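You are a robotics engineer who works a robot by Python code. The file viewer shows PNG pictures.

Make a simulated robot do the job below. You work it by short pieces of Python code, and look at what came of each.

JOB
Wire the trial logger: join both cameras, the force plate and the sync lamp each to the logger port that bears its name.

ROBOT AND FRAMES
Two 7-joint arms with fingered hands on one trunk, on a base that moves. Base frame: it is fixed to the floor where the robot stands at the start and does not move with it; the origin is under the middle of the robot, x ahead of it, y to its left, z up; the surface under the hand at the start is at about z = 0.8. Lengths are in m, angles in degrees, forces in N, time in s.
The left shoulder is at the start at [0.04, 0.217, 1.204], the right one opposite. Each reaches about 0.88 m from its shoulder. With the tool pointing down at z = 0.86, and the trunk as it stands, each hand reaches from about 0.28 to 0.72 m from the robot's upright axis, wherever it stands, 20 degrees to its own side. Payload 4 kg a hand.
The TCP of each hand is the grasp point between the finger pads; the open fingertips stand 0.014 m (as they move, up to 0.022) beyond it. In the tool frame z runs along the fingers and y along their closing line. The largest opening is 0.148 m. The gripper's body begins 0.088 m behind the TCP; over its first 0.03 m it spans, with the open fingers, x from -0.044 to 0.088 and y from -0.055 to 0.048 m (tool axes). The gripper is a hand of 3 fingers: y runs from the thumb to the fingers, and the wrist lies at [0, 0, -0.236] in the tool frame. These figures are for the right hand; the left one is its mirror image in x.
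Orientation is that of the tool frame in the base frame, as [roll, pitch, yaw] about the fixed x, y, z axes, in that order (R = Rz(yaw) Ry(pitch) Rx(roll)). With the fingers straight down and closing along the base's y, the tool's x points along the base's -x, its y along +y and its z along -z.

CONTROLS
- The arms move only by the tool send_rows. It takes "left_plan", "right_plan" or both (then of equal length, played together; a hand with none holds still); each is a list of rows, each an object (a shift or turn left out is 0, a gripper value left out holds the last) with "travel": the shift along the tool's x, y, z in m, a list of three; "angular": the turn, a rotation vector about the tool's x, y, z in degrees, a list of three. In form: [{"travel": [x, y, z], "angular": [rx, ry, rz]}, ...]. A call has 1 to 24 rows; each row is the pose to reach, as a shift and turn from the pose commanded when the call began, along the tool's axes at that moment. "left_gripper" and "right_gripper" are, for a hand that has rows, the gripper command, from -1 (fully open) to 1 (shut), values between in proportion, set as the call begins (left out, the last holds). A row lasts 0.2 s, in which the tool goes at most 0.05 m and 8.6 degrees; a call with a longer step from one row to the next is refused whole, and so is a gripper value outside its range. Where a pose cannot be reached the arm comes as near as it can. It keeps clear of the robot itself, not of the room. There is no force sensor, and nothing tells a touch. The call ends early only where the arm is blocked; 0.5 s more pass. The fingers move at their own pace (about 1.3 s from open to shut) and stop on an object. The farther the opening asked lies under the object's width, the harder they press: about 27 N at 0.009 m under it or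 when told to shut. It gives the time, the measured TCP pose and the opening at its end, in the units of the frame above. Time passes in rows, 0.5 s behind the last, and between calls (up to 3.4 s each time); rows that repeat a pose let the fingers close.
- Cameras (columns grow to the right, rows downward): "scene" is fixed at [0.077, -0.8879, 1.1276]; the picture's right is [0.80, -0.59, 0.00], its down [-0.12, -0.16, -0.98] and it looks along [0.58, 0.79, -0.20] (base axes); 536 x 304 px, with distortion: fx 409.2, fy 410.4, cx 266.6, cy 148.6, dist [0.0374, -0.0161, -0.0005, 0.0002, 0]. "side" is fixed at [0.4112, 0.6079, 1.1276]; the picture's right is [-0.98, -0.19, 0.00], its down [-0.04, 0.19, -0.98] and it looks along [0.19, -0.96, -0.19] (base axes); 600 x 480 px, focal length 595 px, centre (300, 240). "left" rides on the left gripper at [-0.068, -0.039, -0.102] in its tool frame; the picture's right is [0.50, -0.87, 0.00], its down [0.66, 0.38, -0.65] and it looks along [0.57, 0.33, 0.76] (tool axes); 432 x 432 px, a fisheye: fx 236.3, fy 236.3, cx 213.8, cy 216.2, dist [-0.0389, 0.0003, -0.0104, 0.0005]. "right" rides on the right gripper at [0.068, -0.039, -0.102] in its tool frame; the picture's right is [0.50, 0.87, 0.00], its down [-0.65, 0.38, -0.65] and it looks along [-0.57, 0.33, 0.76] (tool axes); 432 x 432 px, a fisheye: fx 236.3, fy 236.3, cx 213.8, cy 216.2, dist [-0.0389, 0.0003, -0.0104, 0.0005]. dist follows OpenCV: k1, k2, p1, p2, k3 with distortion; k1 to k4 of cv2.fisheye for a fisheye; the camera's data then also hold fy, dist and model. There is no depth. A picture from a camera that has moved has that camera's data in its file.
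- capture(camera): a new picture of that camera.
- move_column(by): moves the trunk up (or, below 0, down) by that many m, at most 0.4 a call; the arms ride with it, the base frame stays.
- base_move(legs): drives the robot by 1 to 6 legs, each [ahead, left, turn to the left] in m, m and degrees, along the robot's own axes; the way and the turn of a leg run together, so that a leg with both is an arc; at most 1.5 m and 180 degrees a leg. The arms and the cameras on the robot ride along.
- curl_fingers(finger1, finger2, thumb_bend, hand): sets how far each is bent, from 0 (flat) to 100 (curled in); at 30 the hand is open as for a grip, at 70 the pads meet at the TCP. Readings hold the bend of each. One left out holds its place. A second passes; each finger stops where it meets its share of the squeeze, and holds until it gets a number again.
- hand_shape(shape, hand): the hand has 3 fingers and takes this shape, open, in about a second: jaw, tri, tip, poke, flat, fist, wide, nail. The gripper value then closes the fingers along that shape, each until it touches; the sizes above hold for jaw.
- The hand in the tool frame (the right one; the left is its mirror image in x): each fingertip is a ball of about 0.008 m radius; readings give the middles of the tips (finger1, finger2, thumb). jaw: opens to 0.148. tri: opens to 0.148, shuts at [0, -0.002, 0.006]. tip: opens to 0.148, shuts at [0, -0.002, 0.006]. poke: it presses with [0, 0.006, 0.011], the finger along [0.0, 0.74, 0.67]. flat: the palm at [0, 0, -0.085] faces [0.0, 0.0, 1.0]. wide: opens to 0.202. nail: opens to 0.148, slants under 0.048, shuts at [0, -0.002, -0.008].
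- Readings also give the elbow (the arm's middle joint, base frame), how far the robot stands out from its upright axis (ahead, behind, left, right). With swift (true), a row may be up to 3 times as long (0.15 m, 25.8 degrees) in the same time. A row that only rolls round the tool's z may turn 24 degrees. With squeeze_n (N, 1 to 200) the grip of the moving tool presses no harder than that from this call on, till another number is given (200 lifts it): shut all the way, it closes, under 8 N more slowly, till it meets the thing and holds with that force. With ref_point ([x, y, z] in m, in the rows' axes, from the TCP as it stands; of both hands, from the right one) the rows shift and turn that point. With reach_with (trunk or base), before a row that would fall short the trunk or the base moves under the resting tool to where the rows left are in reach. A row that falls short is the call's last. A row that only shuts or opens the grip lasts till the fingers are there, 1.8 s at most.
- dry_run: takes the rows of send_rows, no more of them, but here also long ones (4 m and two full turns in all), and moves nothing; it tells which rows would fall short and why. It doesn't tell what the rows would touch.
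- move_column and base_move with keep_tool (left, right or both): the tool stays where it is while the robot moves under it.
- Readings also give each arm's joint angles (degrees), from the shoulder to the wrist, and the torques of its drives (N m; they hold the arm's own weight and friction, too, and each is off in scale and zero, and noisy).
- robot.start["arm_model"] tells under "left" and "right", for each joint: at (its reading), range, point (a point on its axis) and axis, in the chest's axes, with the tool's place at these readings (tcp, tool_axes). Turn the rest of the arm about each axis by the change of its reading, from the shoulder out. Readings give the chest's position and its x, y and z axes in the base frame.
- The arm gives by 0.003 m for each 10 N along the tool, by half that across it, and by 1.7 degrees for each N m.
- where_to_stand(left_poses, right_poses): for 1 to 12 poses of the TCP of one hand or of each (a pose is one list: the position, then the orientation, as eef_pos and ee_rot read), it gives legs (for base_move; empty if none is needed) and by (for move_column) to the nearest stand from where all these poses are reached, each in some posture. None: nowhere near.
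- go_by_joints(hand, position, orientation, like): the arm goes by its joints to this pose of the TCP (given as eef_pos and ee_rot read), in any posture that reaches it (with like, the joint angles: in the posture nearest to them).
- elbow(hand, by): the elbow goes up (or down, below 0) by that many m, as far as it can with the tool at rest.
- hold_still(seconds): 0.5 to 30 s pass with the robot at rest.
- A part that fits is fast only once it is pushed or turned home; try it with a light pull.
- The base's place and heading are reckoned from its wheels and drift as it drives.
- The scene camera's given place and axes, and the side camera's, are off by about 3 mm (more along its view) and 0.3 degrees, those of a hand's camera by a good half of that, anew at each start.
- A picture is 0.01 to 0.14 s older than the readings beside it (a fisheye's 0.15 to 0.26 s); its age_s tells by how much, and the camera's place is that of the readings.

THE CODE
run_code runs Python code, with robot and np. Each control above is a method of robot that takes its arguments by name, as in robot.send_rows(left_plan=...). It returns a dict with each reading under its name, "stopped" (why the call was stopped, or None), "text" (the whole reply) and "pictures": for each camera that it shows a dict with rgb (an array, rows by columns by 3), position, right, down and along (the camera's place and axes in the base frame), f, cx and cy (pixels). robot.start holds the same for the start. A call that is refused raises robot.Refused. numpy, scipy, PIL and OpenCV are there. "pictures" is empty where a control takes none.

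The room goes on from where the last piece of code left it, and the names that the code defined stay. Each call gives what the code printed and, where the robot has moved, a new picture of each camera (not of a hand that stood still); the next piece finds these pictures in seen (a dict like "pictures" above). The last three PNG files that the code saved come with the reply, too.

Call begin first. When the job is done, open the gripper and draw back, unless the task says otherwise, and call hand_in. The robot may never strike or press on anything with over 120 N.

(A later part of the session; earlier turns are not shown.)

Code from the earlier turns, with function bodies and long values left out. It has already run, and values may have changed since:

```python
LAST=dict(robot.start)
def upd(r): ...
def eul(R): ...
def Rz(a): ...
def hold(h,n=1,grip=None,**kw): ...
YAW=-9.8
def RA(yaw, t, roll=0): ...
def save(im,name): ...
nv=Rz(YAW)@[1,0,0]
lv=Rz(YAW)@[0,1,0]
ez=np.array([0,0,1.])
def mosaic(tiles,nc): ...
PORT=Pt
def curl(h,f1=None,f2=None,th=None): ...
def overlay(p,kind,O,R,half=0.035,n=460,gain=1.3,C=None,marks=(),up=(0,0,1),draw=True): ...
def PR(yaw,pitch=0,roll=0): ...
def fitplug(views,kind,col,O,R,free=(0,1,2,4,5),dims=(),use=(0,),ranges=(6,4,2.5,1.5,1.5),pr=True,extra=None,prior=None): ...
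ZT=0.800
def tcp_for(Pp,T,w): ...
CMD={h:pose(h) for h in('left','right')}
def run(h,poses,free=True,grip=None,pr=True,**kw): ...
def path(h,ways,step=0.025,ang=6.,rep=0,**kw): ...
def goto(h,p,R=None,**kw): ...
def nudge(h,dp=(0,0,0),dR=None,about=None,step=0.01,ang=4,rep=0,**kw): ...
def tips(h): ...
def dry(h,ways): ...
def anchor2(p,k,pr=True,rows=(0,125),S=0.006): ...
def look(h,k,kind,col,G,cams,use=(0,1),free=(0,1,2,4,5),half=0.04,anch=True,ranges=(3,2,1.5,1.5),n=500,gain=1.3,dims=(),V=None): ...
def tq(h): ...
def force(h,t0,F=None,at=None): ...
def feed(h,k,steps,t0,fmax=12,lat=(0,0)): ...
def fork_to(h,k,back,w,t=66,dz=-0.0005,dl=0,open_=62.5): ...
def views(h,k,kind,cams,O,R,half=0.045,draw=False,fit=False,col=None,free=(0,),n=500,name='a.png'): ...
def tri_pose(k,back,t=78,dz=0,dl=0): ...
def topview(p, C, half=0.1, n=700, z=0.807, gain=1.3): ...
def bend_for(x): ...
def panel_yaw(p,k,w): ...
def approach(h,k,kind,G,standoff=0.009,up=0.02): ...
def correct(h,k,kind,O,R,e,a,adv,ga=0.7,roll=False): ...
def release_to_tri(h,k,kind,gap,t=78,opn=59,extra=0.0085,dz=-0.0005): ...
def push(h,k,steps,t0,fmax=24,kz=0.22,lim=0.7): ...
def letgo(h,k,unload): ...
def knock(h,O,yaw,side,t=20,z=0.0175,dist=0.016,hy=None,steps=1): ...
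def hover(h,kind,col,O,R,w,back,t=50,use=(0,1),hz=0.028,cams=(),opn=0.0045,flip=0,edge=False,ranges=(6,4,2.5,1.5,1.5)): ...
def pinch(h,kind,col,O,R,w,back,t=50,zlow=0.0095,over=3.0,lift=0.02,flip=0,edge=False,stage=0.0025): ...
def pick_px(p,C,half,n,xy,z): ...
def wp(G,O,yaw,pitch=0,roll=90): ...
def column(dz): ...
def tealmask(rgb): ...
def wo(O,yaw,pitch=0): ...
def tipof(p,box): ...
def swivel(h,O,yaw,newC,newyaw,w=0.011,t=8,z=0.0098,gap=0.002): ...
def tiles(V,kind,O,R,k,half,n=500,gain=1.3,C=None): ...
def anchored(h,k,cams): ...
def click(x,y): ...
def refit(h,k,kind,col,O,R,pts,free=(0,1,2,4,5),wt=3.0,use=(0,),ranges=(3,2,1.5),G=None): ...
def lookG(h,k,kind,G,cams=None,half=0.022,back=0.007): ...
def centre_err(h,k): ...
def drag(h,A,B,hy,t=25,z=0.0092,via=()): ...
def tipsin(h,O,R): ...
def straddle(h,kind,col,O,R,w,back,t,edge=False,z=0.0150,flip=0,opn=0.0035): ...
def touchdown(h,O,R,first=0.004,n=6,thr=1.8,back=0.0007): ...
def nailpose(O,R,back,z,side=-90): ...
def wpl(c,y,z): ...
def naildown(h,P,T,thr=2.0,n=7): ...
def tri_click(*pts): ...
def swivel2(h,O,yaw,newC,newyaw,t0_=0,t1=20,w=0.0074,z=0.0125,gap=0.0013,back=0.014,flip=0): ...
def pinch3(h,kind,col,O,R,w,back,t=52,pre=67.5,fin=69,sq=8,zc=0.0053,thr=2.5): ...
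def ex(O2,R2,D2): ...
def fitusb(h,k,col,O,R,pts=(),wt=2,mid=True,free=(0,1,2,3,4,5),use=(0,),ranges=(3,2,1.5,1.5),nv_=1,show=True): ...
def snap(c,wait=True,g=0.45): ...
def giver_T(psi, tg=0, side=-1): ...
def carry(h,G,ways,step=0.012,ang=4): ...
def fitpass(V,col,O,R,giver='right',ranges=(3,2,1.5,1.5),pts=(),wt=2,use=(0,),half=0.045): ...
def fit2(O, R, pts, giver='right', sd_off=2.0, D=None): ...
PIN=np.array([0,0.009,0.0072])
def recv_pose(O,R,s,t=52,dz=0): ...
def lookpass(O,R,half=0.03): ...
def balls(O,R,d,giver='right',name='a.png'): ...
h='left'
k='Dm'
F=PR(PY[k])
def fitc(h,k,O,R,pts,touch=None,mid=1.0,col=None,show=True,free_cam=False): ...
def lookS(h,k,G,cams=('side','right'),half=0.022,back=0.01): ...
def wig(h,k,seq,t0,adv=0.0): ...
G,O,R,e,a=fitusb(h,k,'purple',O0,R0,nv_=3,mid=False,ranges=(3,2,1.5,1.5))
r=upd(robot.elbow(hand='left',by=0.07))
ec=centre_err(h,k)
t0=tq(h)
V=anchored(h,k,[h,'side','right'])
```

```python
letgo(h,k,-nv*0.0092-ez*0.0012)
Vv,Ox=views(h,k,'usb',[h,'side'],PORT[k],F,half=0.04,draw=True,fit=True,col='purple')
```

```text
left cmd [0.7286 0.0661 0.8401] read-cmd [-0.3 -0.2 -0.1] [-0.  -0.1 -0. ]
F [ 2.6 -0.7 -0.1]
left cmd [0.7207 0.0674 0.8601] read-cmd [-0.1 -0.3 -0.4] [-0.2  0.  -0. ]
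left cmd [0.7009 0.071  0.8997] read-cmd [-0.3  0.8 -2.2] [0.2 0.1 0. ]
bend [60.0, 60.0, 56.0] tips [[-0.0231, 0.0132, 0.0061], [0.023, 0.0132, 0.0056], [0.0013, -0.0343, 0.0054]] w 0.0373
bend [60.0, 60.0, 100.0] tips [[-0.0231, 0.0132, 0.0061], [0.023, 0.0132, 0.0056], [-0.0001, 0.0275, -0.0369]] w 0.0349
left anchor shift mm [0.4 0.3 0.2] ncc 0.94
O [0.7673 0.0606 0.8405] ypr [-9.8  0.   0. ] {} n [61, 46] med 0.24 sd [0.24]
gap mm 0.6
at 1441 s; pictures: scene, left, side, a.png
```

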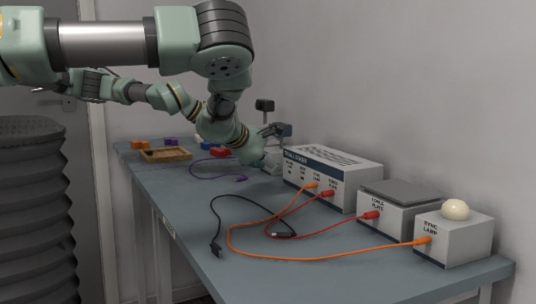

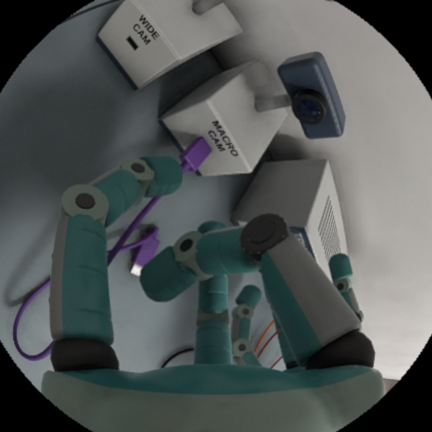

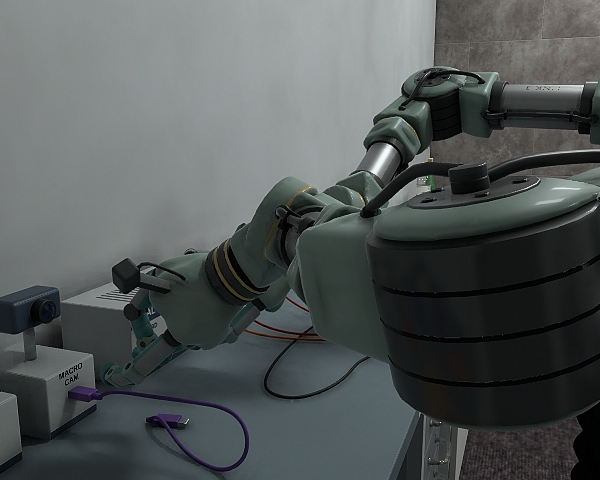

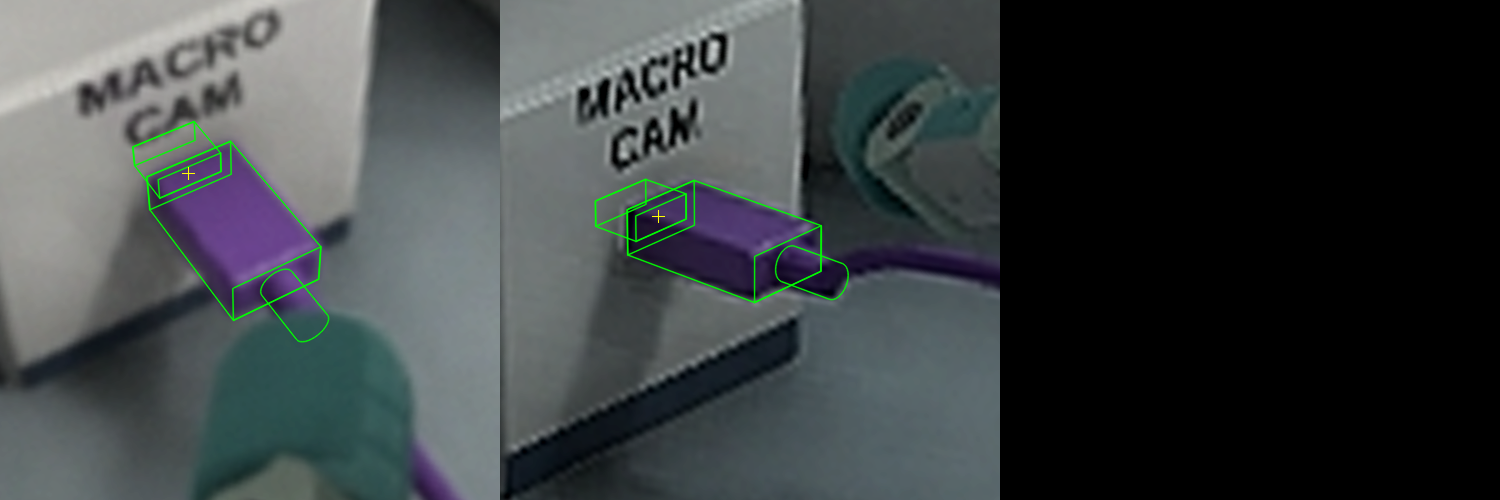

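```python
goto('right',[0.62,-0.20,0.95],RA(20,45),step=0.03)
goto('left',[0.64,0.0,0.92],RA(YAW,35),step=0.025); curl('left',50,50)
p=snap('left'); sd=snap('side',wait=False)
save(np.hstack([topview(p,[0.65,0.05],0.13,800),topview(sd,[0.65,0.05],0.13,800)]),'a.png')
```

```text
right cmd [ 0.6201 -0.2002  0.95  ] read-cmd [ 0.7 -1.   0.2] [ 0.1  0.1 -0.1]
left cmd [0.6402 0.0001 0.9199] read-cmd [ 1.2  0.7 -0.4] [ 0.2 -0.   0. ]
bend [50.0, 50.0, 100.0] tips [[-0.0377, 0.0214, 0.006], [0.0386, 0.0217, 0.0068], [-0.0003, 0.0287, -0.0378]] w 0.0441
at 1446 s; pictures: scene, right, left, side, a.png
```

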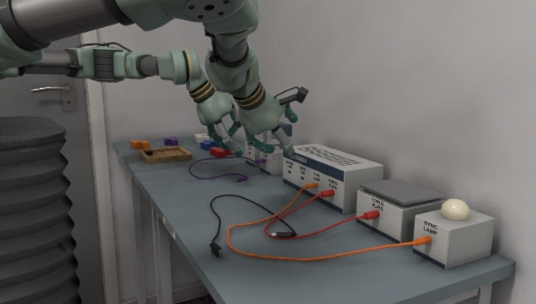

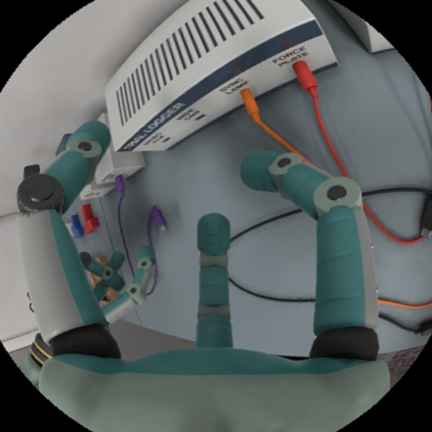

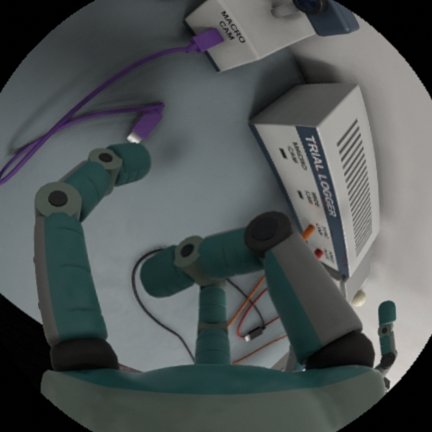

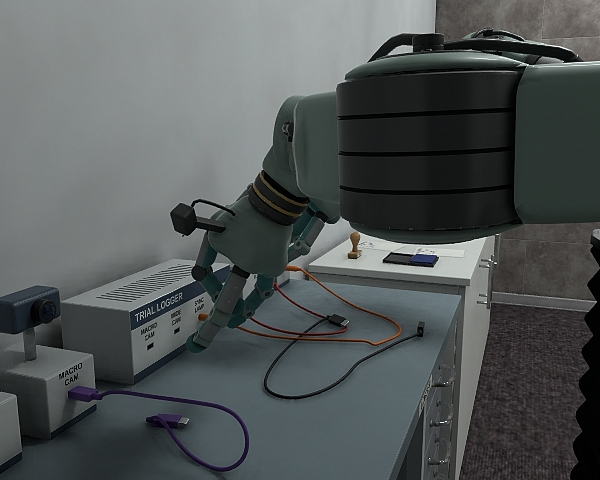

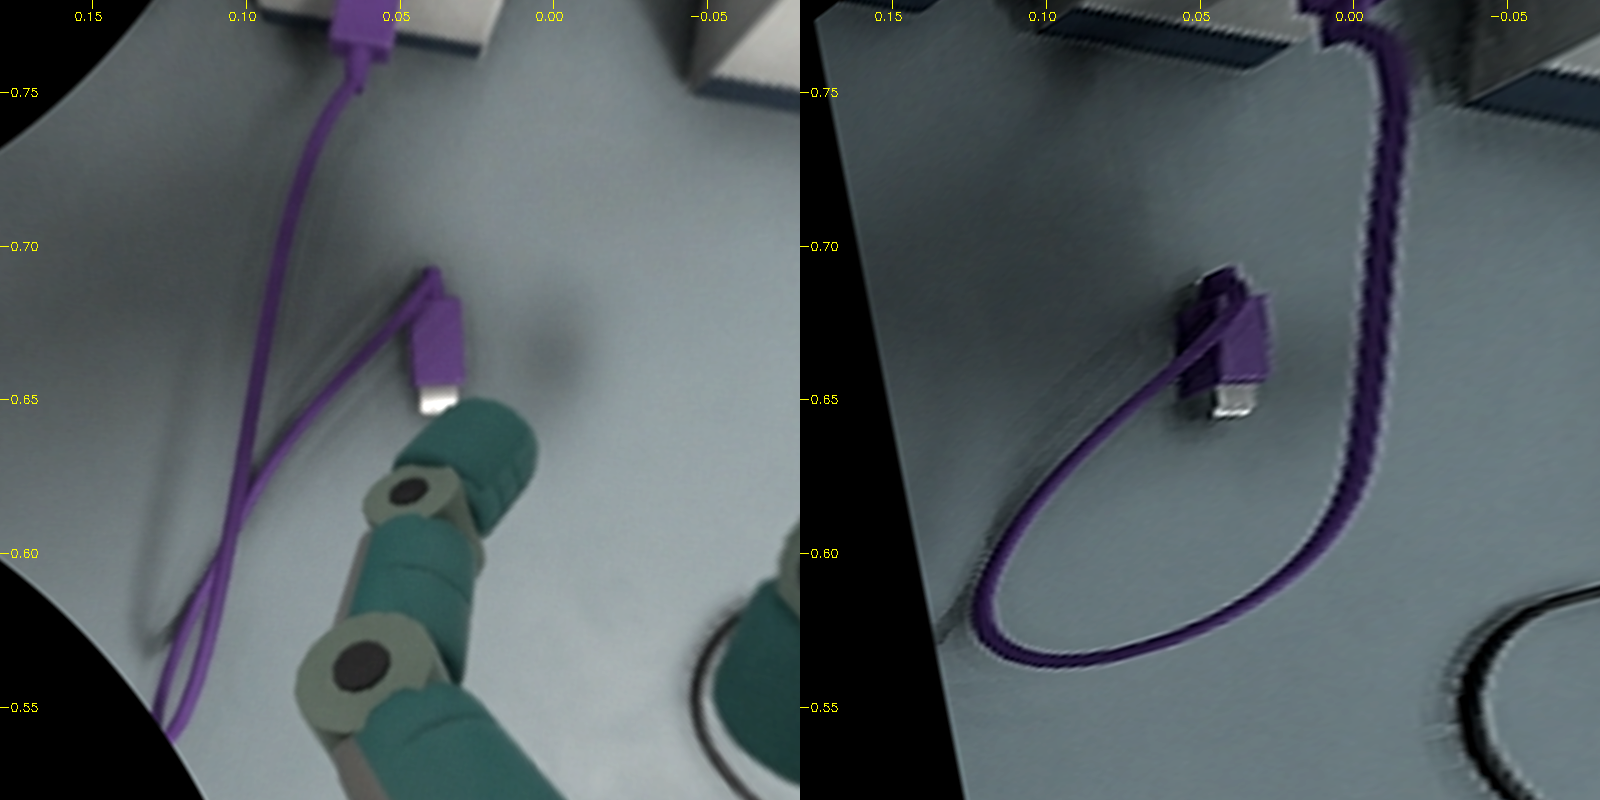

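```python
OA,RAp,_=fitplug([p,sd],'usb','purple',np.array([0.655,0.038,0.804]),PR(183),free=(0,1,5),use=(0,))
save(mosaic([overlay(q,'usb',OA,RAp,0.035,450,gain=1.5) for q in(p,sd)],2),'a.png')
for side in(-90,90):
    P,T=nailpose(OA,RAp,0.012,0.004,side=side); print(side,P,np.round(eul(T)))
    ws=[(P+ez*0.05,T),(P,T)]
    for i in(1,2,3):
        Oi=OA+np.array([-0.02,-0.015,0])*i; Pi,Ti=nailpose(Oi,Rz(44*i)@RAp,0.012,0.004,side=side); ws.append((Pi,Ti))
    dry('left',ws)
```

```text
O [0.656  0.0372 0.804 ] ypr [-177.    0.    0.] {} n [54, 37] med 0.15 sd [0.16 0.25 0.86]
-90 [0.6682 0.0339 0.804 ] [180.   0.   3.]
left hand would fall short: row 1, 2, 3, 4, 5 (row 1: the arm is stretched; short by 0.006 m and 7.0 degrees; another posture of the arm reaches the last pose; with reach_with the robot looks for a place from which the rows are in reach)
90 [0.6677 0.0419 0.804 ] [-180.    0. -177.]
left hand would fall short: row 1, 2, 3 (row 1: joint 7 at its end (1 is at the shoulder); short by 0.021 m and 22.0 degrees; another posture of the arm reaches the last pose; with reach_with the robot looks for a place from which the rows are in reach)
at 1446 s; pictures: scene, side, a.png
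```

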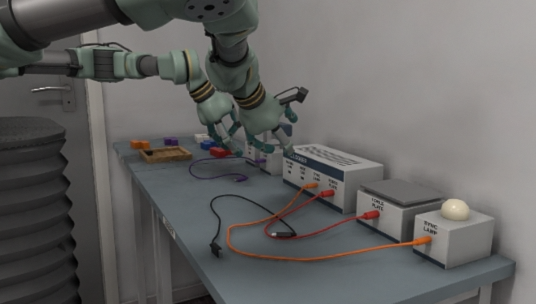

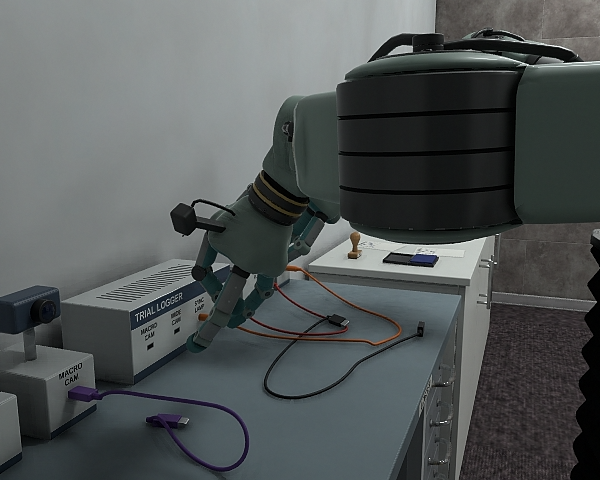

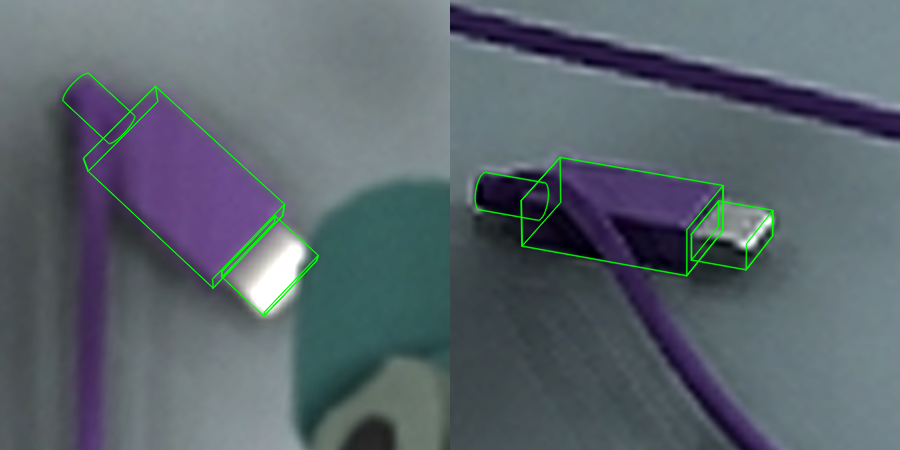

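```python
h='left'
T=RA(YAW,35); f1=np.array(LAST['left_fingertips'][0]); print(f1)
piv=OA-0.030*RAp[:,0]
def arcpt(ang,r=0.033,off=0.0165,z=0.0095):
    Rr=Rz(ang); X=piv+Rr@np.array([r,-off,0]); X[2]=ZT+z; return X
X0=arcpt(183,r=0.036,off=0.0185); print(X0)
path(h,[(X0+ez*0.05-T@f1,T),(X0+ez*0.012-T@f1,T)],step=0.015)
pa=snap(h); print(np.round(tips(h),4))
save(overlay(pa,'usb',OA,RAp,0.05,600,marks=tips(h),gain=1.4),'a.png')
```

```text
[-0.0389  0.0222  0.0055]
[0.649  0.0554 0.8095]
left cmd [0.6573 0.0144 0.8388] read-cmd [ 0.8 -0.9  0.4] [ 0.2 -0.   0. ]
[[ 0.6495  0.055   0.8219]
 [ 0.6374 -0.0216  0.8209]
 [ 0.6132  0.022   0.8535]]
at 1449 s; pictures: scene, left, side, a.png
```

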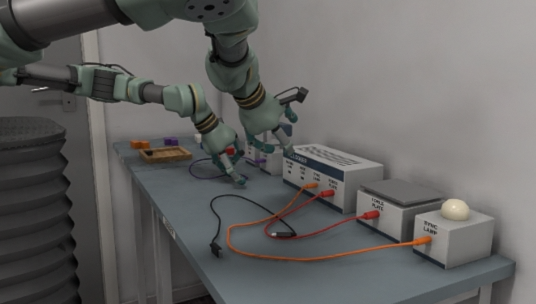

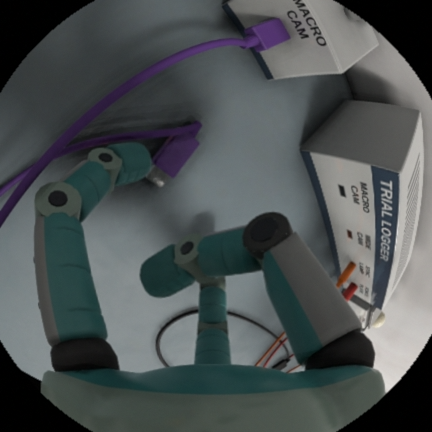

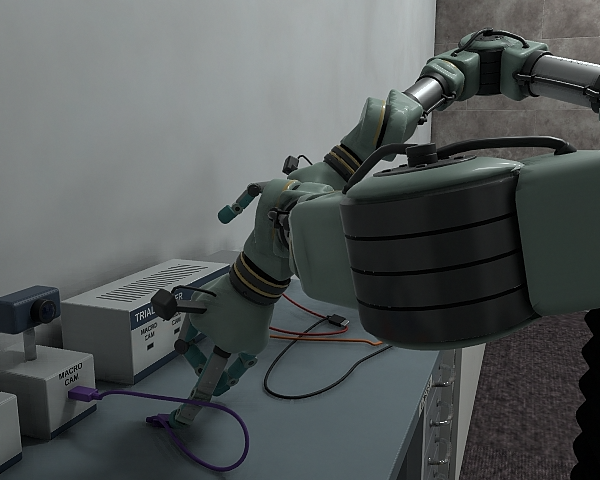

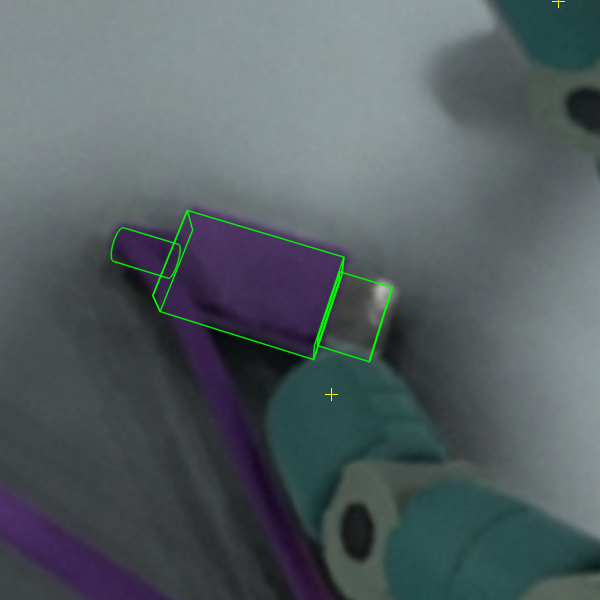

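```python
goto(h,X0-T@f1,T,step=0.004,free=False)
run(h,[(arcpt(a_,r=0.030,off=0.015)-T@f1,T) for a_ in np.arange(186,241,5.)],free=False)
pa=snap(h); sd=snap('side',wait=False)
save(np.hstack([topview(pa,[0.67,0.03],0.08,700),topview(sd,[0.67,0.03],0.08,700)]),'a.png')
```

```text
left cmd [0.6572 0.0145 0.8267] read-cmd [0.6 1.2 0.2] [ 0.2 -0.   0. ]
left cmd [ 0.6649 -0.0186  0.8267] read-cmd [1.5 0.4 0.8] [ 0.2  0.1 -0.1]
at 1453 s; pictures: scene, left, side, a.png
```

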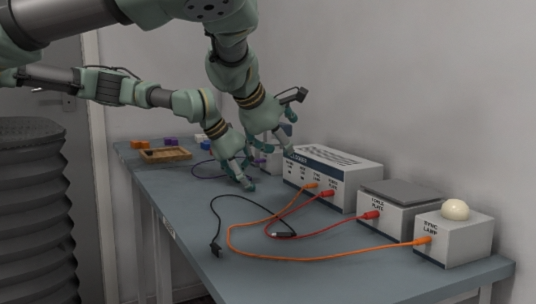

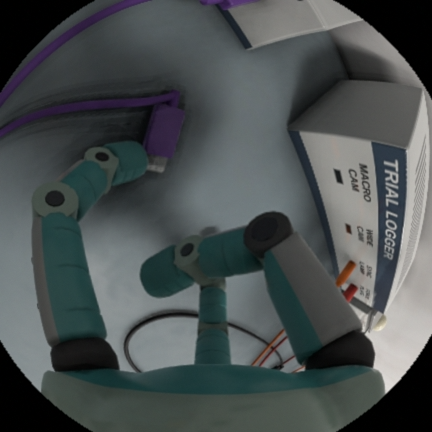

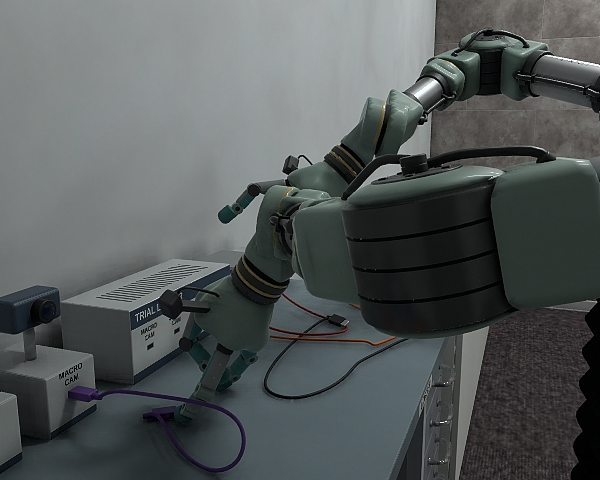

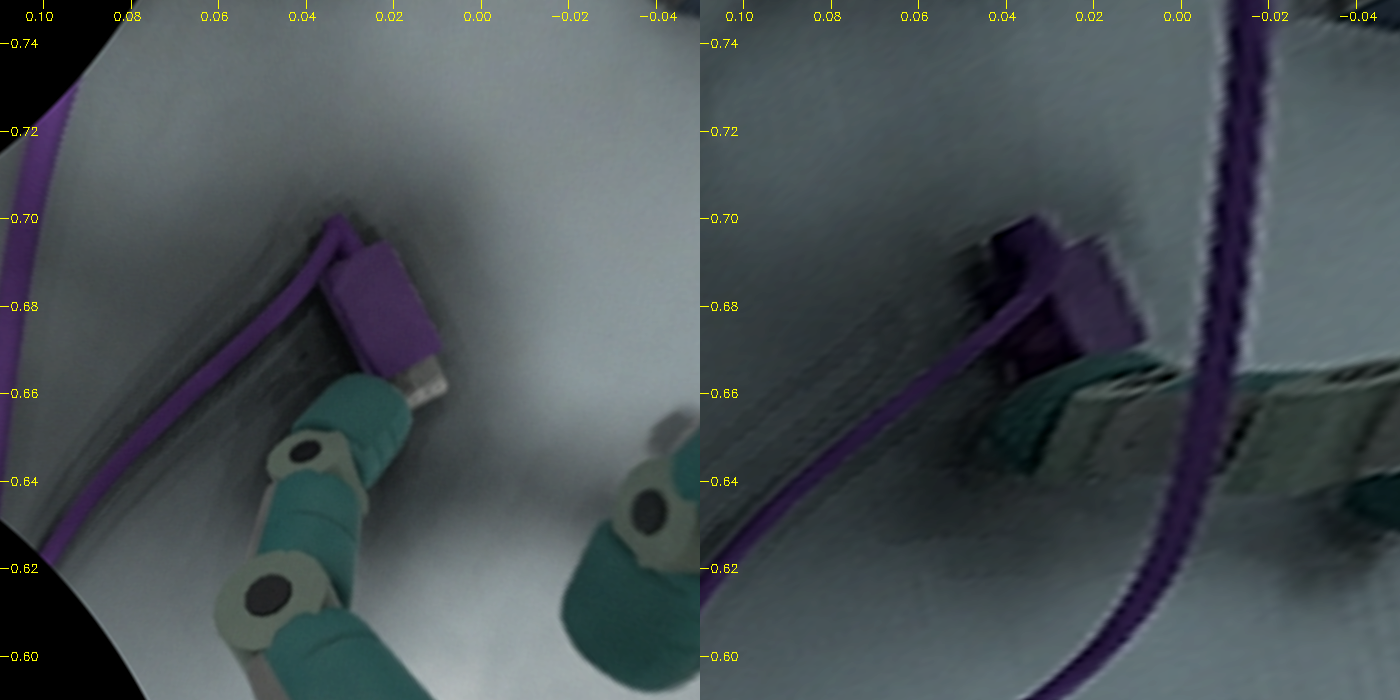

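```python
nudge(h,np.array([-0.003,0.003,0.004]),step=0.004); nudge(h,ez*0.025,step=0.01)
pa=snap(h); sd=snap('side',wait=False)
OA,RAp,_=fitplug([pa,sd],'usb','purple',np.array([0.668,0.018,0.804]),PR(208),free=(0,1,5),use=(0,))
hold(h,1,squeeze_n=10)
O,R=hover(h,'usb','purple',OA,RAp,0.016,0.009,t=35,hz=0.026,use=(0,),opn=0.004,flip=180)
print(tipsin(h,O,R))
Pf=tcp_for([0.59,0.0,0.81],RA(140,5),0.016)
dry(h,[(CMD[h][0]-ez*0.018,CMD[h][1]),(tcp_for([0.62,0.01,0.81],RA(70,20),0.016),RA(70,20)),(Pf,RA(140,5))]);
```

```text
left cmd [ 0.6621 -0.0156  0.8308] read-cmd [1.2 0.1 0.7] [0.2 0.1 0. ]
left cmd [ 0.6621 -0.0158  0.8557] read-cmd [ 0.2 -1.7 -0.7] [0.2 0.1 0. ]
O [0.6672 0.0159 0.804 ] ypr [-152.4    0.     0. ] {} n [63, 40] med 0.16 sd [0.12 0.17 0.59]
left cmd [0.6795 0.0219 0.8513] read-cmd [ 1.  -1.7 -1.6] [-0.1 -0.   0.2]
bend [60.0, 59.0, 100.0] tips [[-0.0232, 0.014, 0.006], [0.0249, 0.0145, 0.0075], [-0.0001, 0.0282, -0.0388]] w 0.0375
left cmd [0.6794 0.0223 0.8364] read-cmd [ 0.3  0.8 -1.1] [ 0.   0.1 -0.1]
[80.4, 0.8, -92.4, 62.4, 78.9, -101.7, -54.6]
O [0.6681 0.0143 0.804 ] ypr [-152.2    0.     0. ] {} n [59] med 0.22 sd [0.11 0.2  0.88]
[[-6.5, -23.3, 19.7], [-6.7, 20.0, 20.0]]
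every row is in reach
at 1461 s; pictures: scene, left, side, b.png
```

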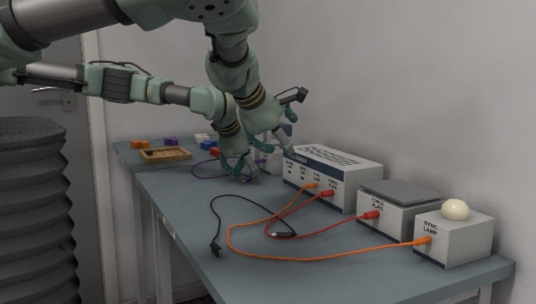

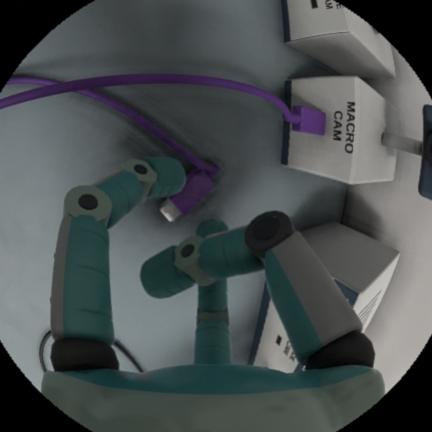

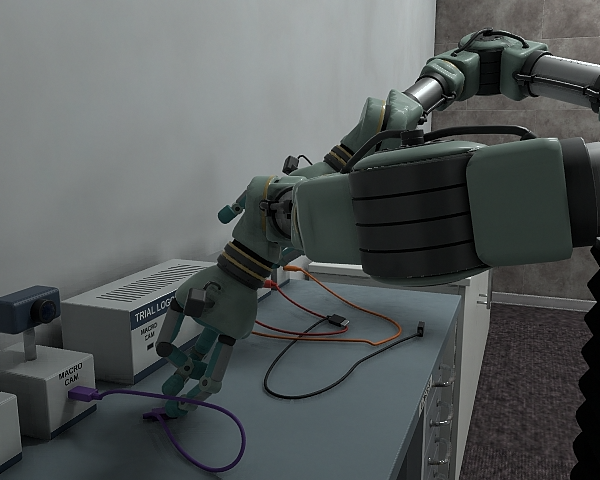

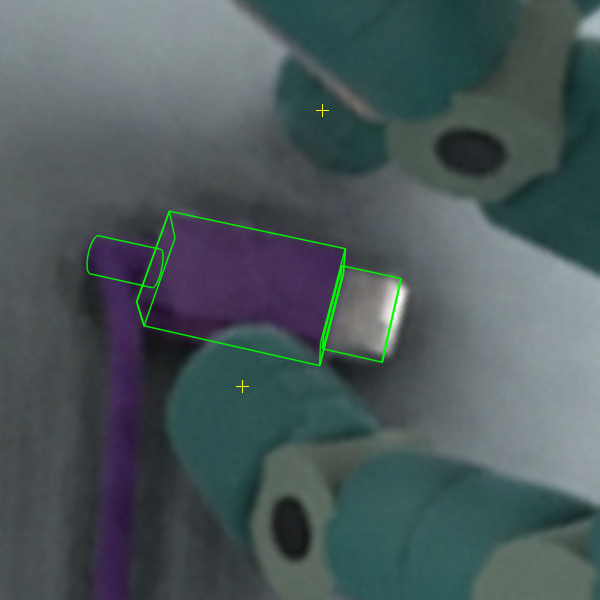

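```python
def tablepinch(h,O,R,back,t,flip=0,pre=65.3,fin=67.2,sq=8,col='purple',thr=2.5):
    O,R=straddle(h,'usb',col,O,R,0.016,back,t,z=0.016,flip=flip)
    nudge(h,-ez*0.003,free=False,step=0.002,pr=False)
    curl(h,64,64); nudge(h,-ez*0.002,free=False,pr=False); t0=tq(h); print(tipsin(h,O,R))
    for i in range(7):
        nudge(h,-ez*0.001,free=False,pr=False); f=force(h,t0)
        print(np.round(f,1),tipsin(h,O,R),LAST[h+'_bend'],round(CMD[h][0][2],4))
        if f[2]>thr or tips(h)[:2,2].mean()<ZT+0.0066: break
    hold(h,1,squeeze_n=sq); curl(h,fin,fin); print(tipsin(h,O,R)); return O,R
O,R=tablepinch(h,O,R,0.012,35,flip=180)
pa=snap(h); save(overlay(pa,'usb',O,R,0.04,600,marks=tips(h),gain=1.6),'a.png')
```

```text
O [0.6689 0.0132 0.804 ] ypr [-150.3    0.     0. ] {} n [59] med 0.34 sd [0.11 0.32 1.1 ]
centre err [ 0.3 -1.7  0. ] yaw err 2.1 [[-10.4, -22.9, 11.0], [-9.2, 20.3, 11.3]]
bend [62.0, 62.0, 99.0] tips [[-0.0196, 0.0119, 0.0054], [0.0191, 0.0117, 0.0059], [-0.0001, 0.0282, -0.0388]] w 0.0367
bend [64.0, 64.0, 100.0] tips [[-0.0167, 0.0095, 0.0063], [0.0174, 0.0097, 0.0064], [-0.0001, 0.0282, -0.0388]] w 0.0364
[[-12.5, -16.9, 7.1], [-12.1, 17.2, 6.8]]
[ 1.   0.2 -0.6] [[-11.8, -16.4, 5.9], [-11.3, 17.7, 5.7]] [64.0, 64.0, 99.0] 0.8208
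[ 1.4  0.5 -0.4] [[-12.7, -17.0, 5.4], [-11.7, 17.3, 4.8]] [64.0, 64.0, 99.0] 0.8198
[ 0.2 -0.1  1.5] [[-12.4, -15.9, 4.7], [-11.7, 16.3, 5.4]] [64.0, 64.0, 100.0] 0.8188
[1.6 0.1 0.6] [[-9.6, -17.8, 4.0], [-10.4, 16.8, 4.7]] [64.0, 64.0, 99.0] 0.8178
[0.2 0.4 2. ] [[-9.6, -17.8, 3.5], [-10.4, 16.8, 4.1]] [64.0, 64.0, 100.0] 0.8168
[ 0.5 -0.   2.2] [[-12.6, -16.0, 4.3], [-13.0, 15.4, 2.9]] [65.0, 65.0, 100.0] 0.8158
[1.1 0.4 6.1] [[-13.1, -15.1, 3.9], [-12.3, 16.1, 3.3]] [65.0, 65.0, 100.0] 0.8148
bend [66.0, 66.0, 100.0] tips [[-0.0153, 0.007, 0.0061], [0.0145, 0.0067, 0.0056], [-0.0002, 0.0289, -0.0397]] w 0.0368
[[-13.5, -15.3, 3.0], [-13.2, 14.5, 3.6]]
at 1475 s; pictures: scene, left, side, b.png, a.png
```

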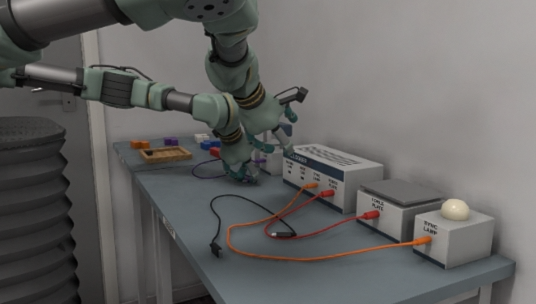

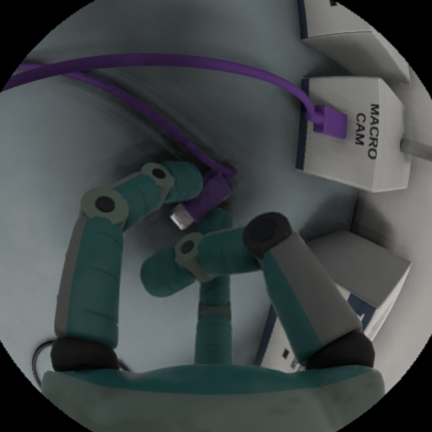

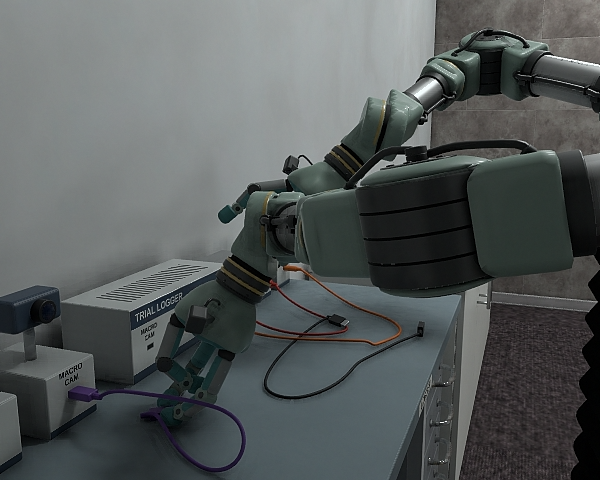

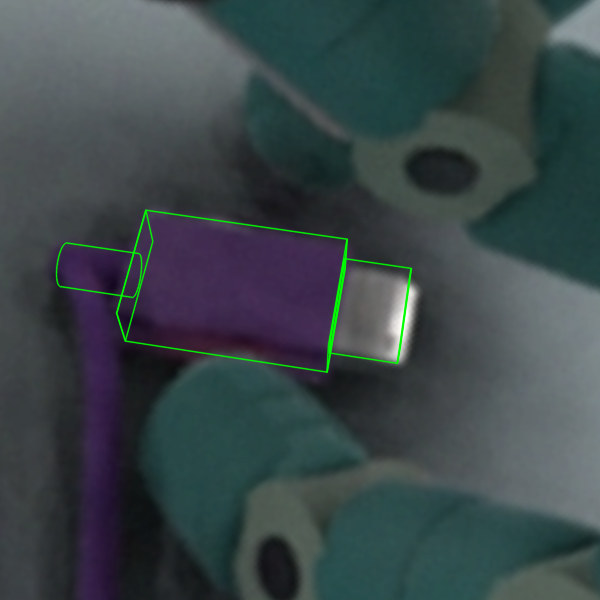

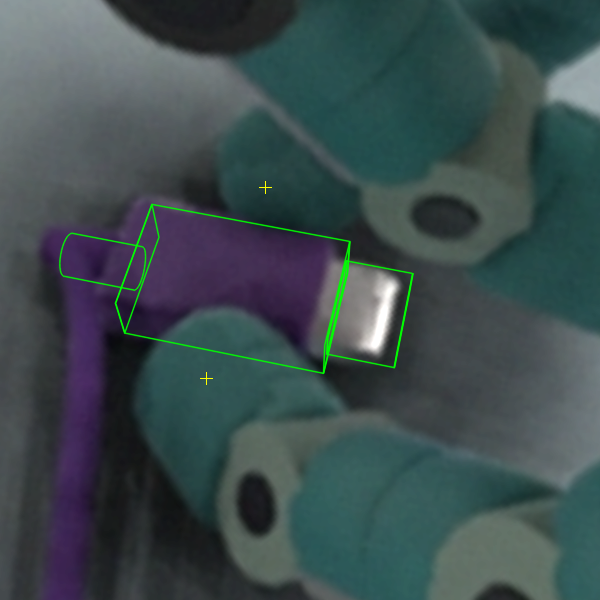

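```python
nudge(h,ez*0.004,free=False,step=0.002)
c0=CMD[h][0]+CMD[h][1]@PIN; print(c0)
def pp(c,yw,t): T=RA(yw,t); return np.r_[c,c0[2]]-T@PIN,T
W=[pp([0.65,0.005],55,28),pp([0.625,-0.005],95,14),pp([0.615,-0.01],140,2)]
r=dry(h,W)
if 'every row' in r['text']:
    path(h,W,step=0.008,ang=5,free=False); print(LAST['left_joint angles'],LAST['left_bend'])
pa=snap(h); sd=snap('side',wait=False)
save(np.hstack([topview(pa,[0.63,0.02],0.1,700),topview(sd,[0.63,0.02],0.1,700)]),'a.png')
```

```text
left cmd [0.6831 0.0208 0.8188] read-cmd [-0.   0.2 -0.8] [-0.   0.2  0. ]
[0.6803 0.0192 0.8077]
left hand would fall short: row 2, 3 (row 2: joint 2 at its end (1 is at the shoulder); short by 0.009 m and 14.0 degrees; another posture of the arm reaches the last pose; with reach_with the robot looks for a place from which the rows are in reach)
at 1476 s; pictures: scene, side, a.png
```

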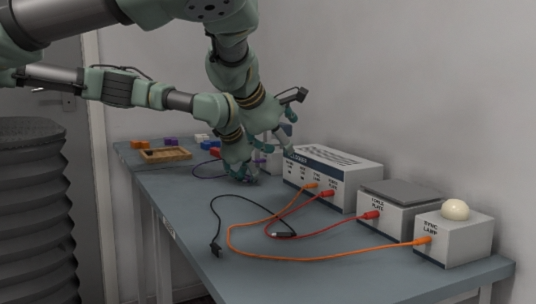

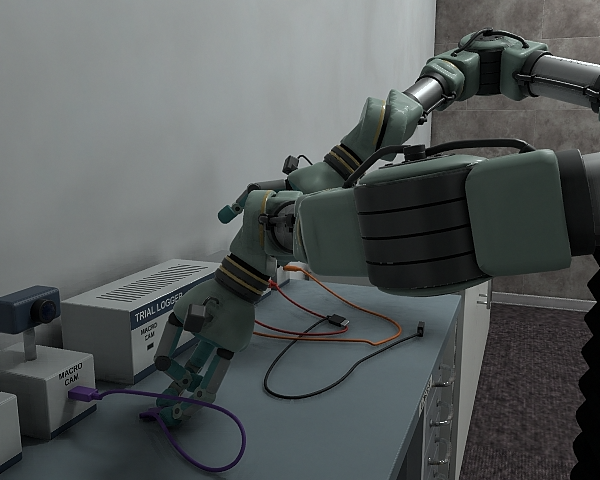

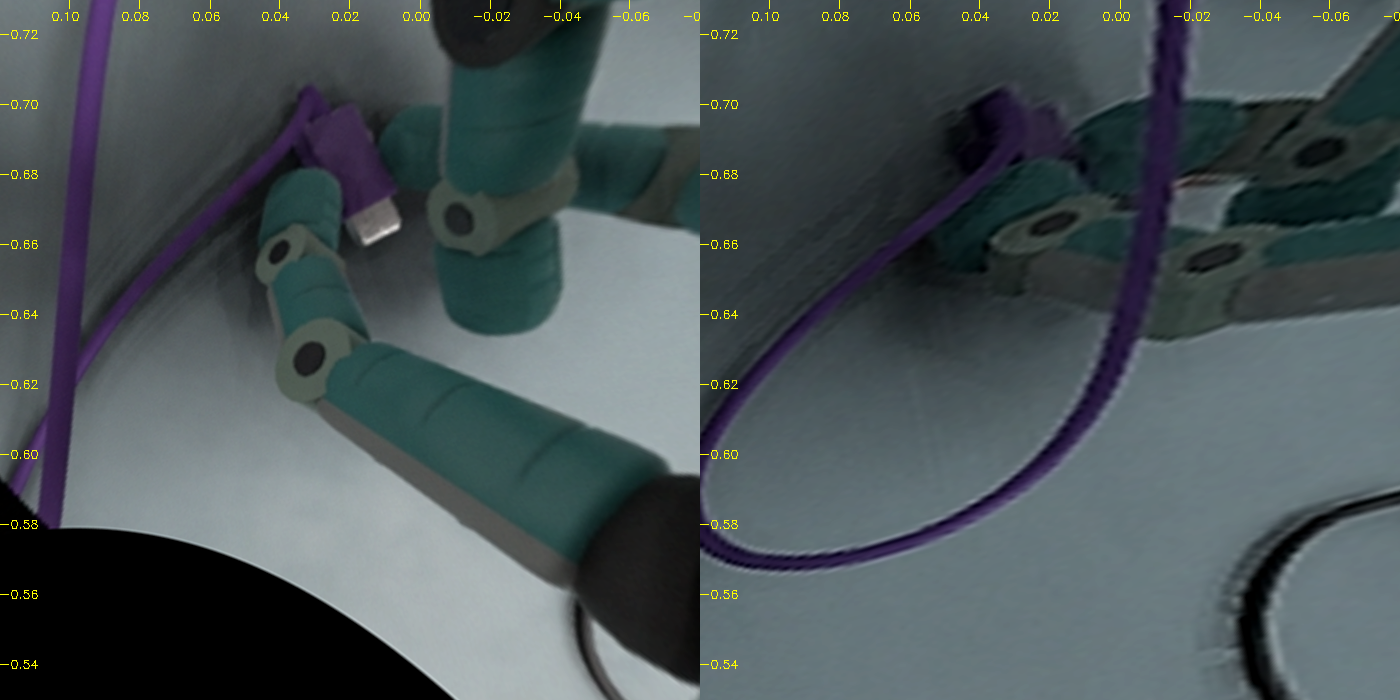

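```python
cands=[[pp([0.625,0.01],70,20),pp([0.60,0.0],140,3)],[pp([0.62,0.012],70,20),pp([0.59,0.0],140,5)],[pp([0.64,0.015],55,22),pp([0.61,0.015],90,8),pp([0.60,0.01],140,0)],[pp([0.62,0.02],60,20),pp([0.595,0.02],100,5),pp([0.59,0.015],140,0)]]
for W in cands:
    r=dry(h,W)
    if 'every row' in r['text']:
        path(h,W,step=0.008,ang=5,free=False); print(LAST['left_joint angles'],LAST['left_bend']); break
pa=snap(h); sd=snap('side',wait=False)
save(np.hstack([topview(pa,[0.62,0.03],0.1,700),topview(sd,[0.62,0.03],0.1,700)]),'a.png')
```

```text
every row is in reach
left cmd [0.5934 0.0055 0.8154] read-cmd [-0.8  1.   1.6] [-0.1 -0.3 -0.2]
[78.8, 1.8, -82.2, 53.8, 113.4, -112.0, 47.7] [65.0, 64.0, 100.0]
at 1482 s; pictures: scene, left, side, a.png
```

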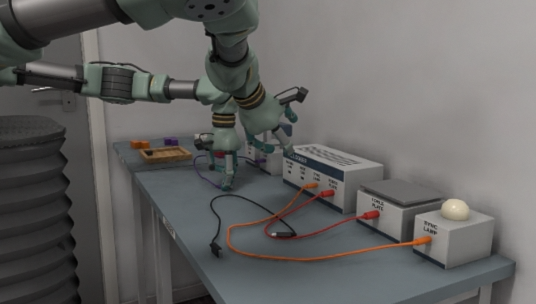

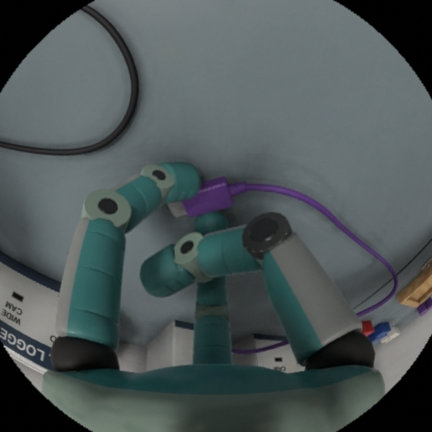

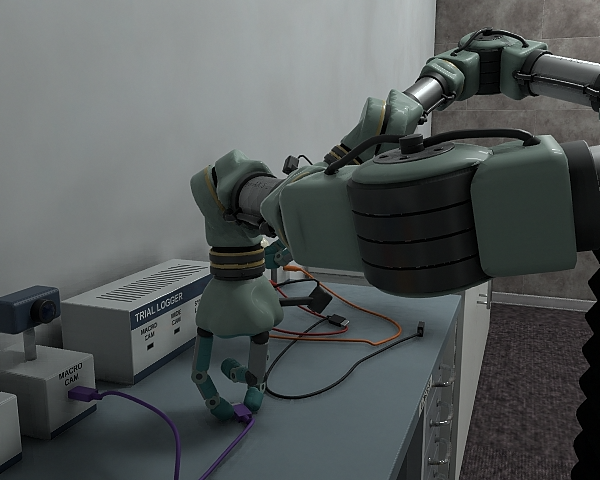

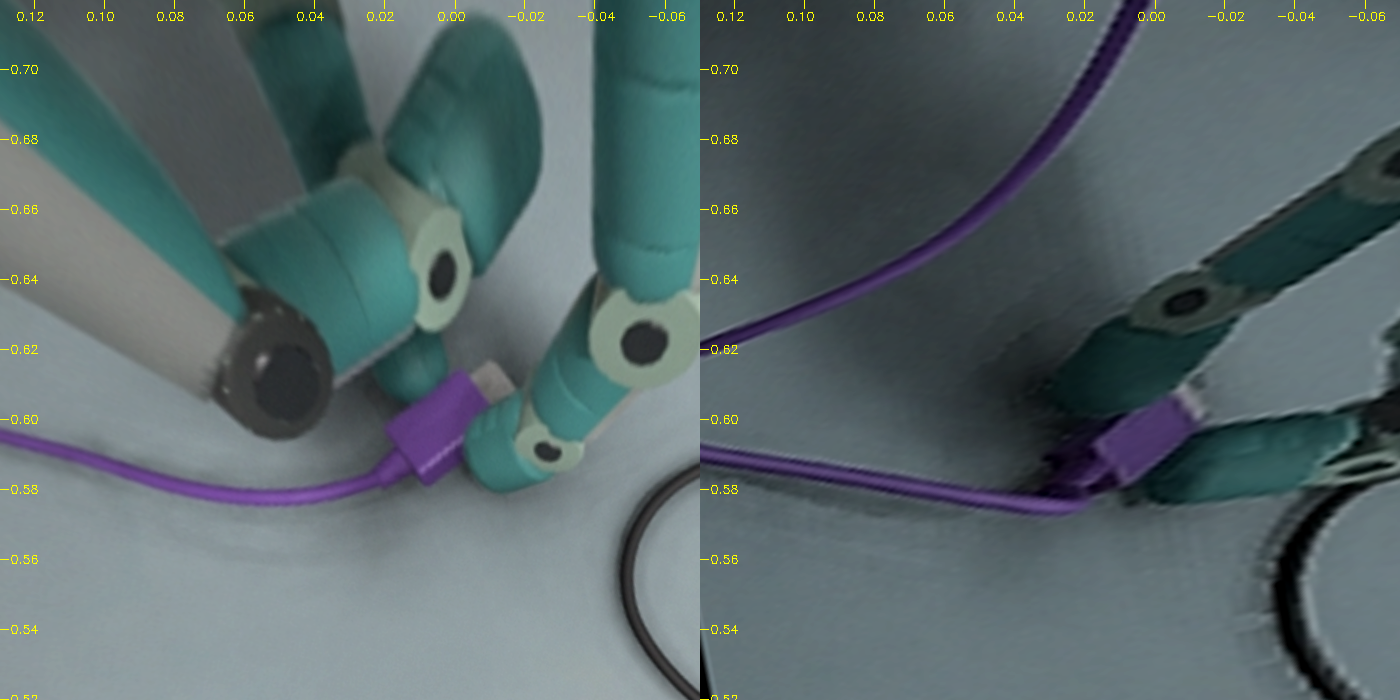

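```python
curl(h,61,61); nudge(h,ez*0.03,step=0.008)
pa=snap(h); sd=snap('side',wait=False)
OA,RAp,_=fitplug([pa,sd],'usb','purple',np.array([0.607,-0.008,0.804]),PR(-42),free=(0,1,5),use=(0,))
save(mosaic([overlay(q,'usb',OA,RAp,0.035,450,gain=1.5) for q in(pa,sd)],2),'a.png')
W=[(np.array([0.59,0.01,0.90]),RA(140,3)),(np.array([0.58,0.02,0.90]),RA(50,15)),(np.array([0.59,0.01,0.89]),RA(-40,47))]
r=dry(h,W)
if 'every row' in r['text']: path(h,W,step=0.025,ang=7); print(LAST['left_joint angles'],LAST['left_elbow'])
```

```text
bend [61.0, 62.0, 100.0] tips [[-0.0215, 0.012, 0.0081], [0.0191, 0.0125, 0.007], [0.0003, 0.0281, -0.0383]] w 0.038
left cmd [0.5932 0.0056 0.8456] read-cmd [-1.4  0.3  1.5] [-0.1 -0.2  0.2]
O [ 0.607  -0.0092  0.804 ] ypr [-38.4   0.    0. ] {} n [10, 13] med 0.41 sd [0.4  0.4  1.37]
left hand would fall short: row 3 (row 3: joint 3, 5 at its end (1 is at the shoulder); short by 0.001 m and 12.0 degrees; another posture of the arm reaches the last pose; with reach_with the robot looks for a place from which the rows are in reach)
at 1485 s; pictures: scene, left, side, a.png
```

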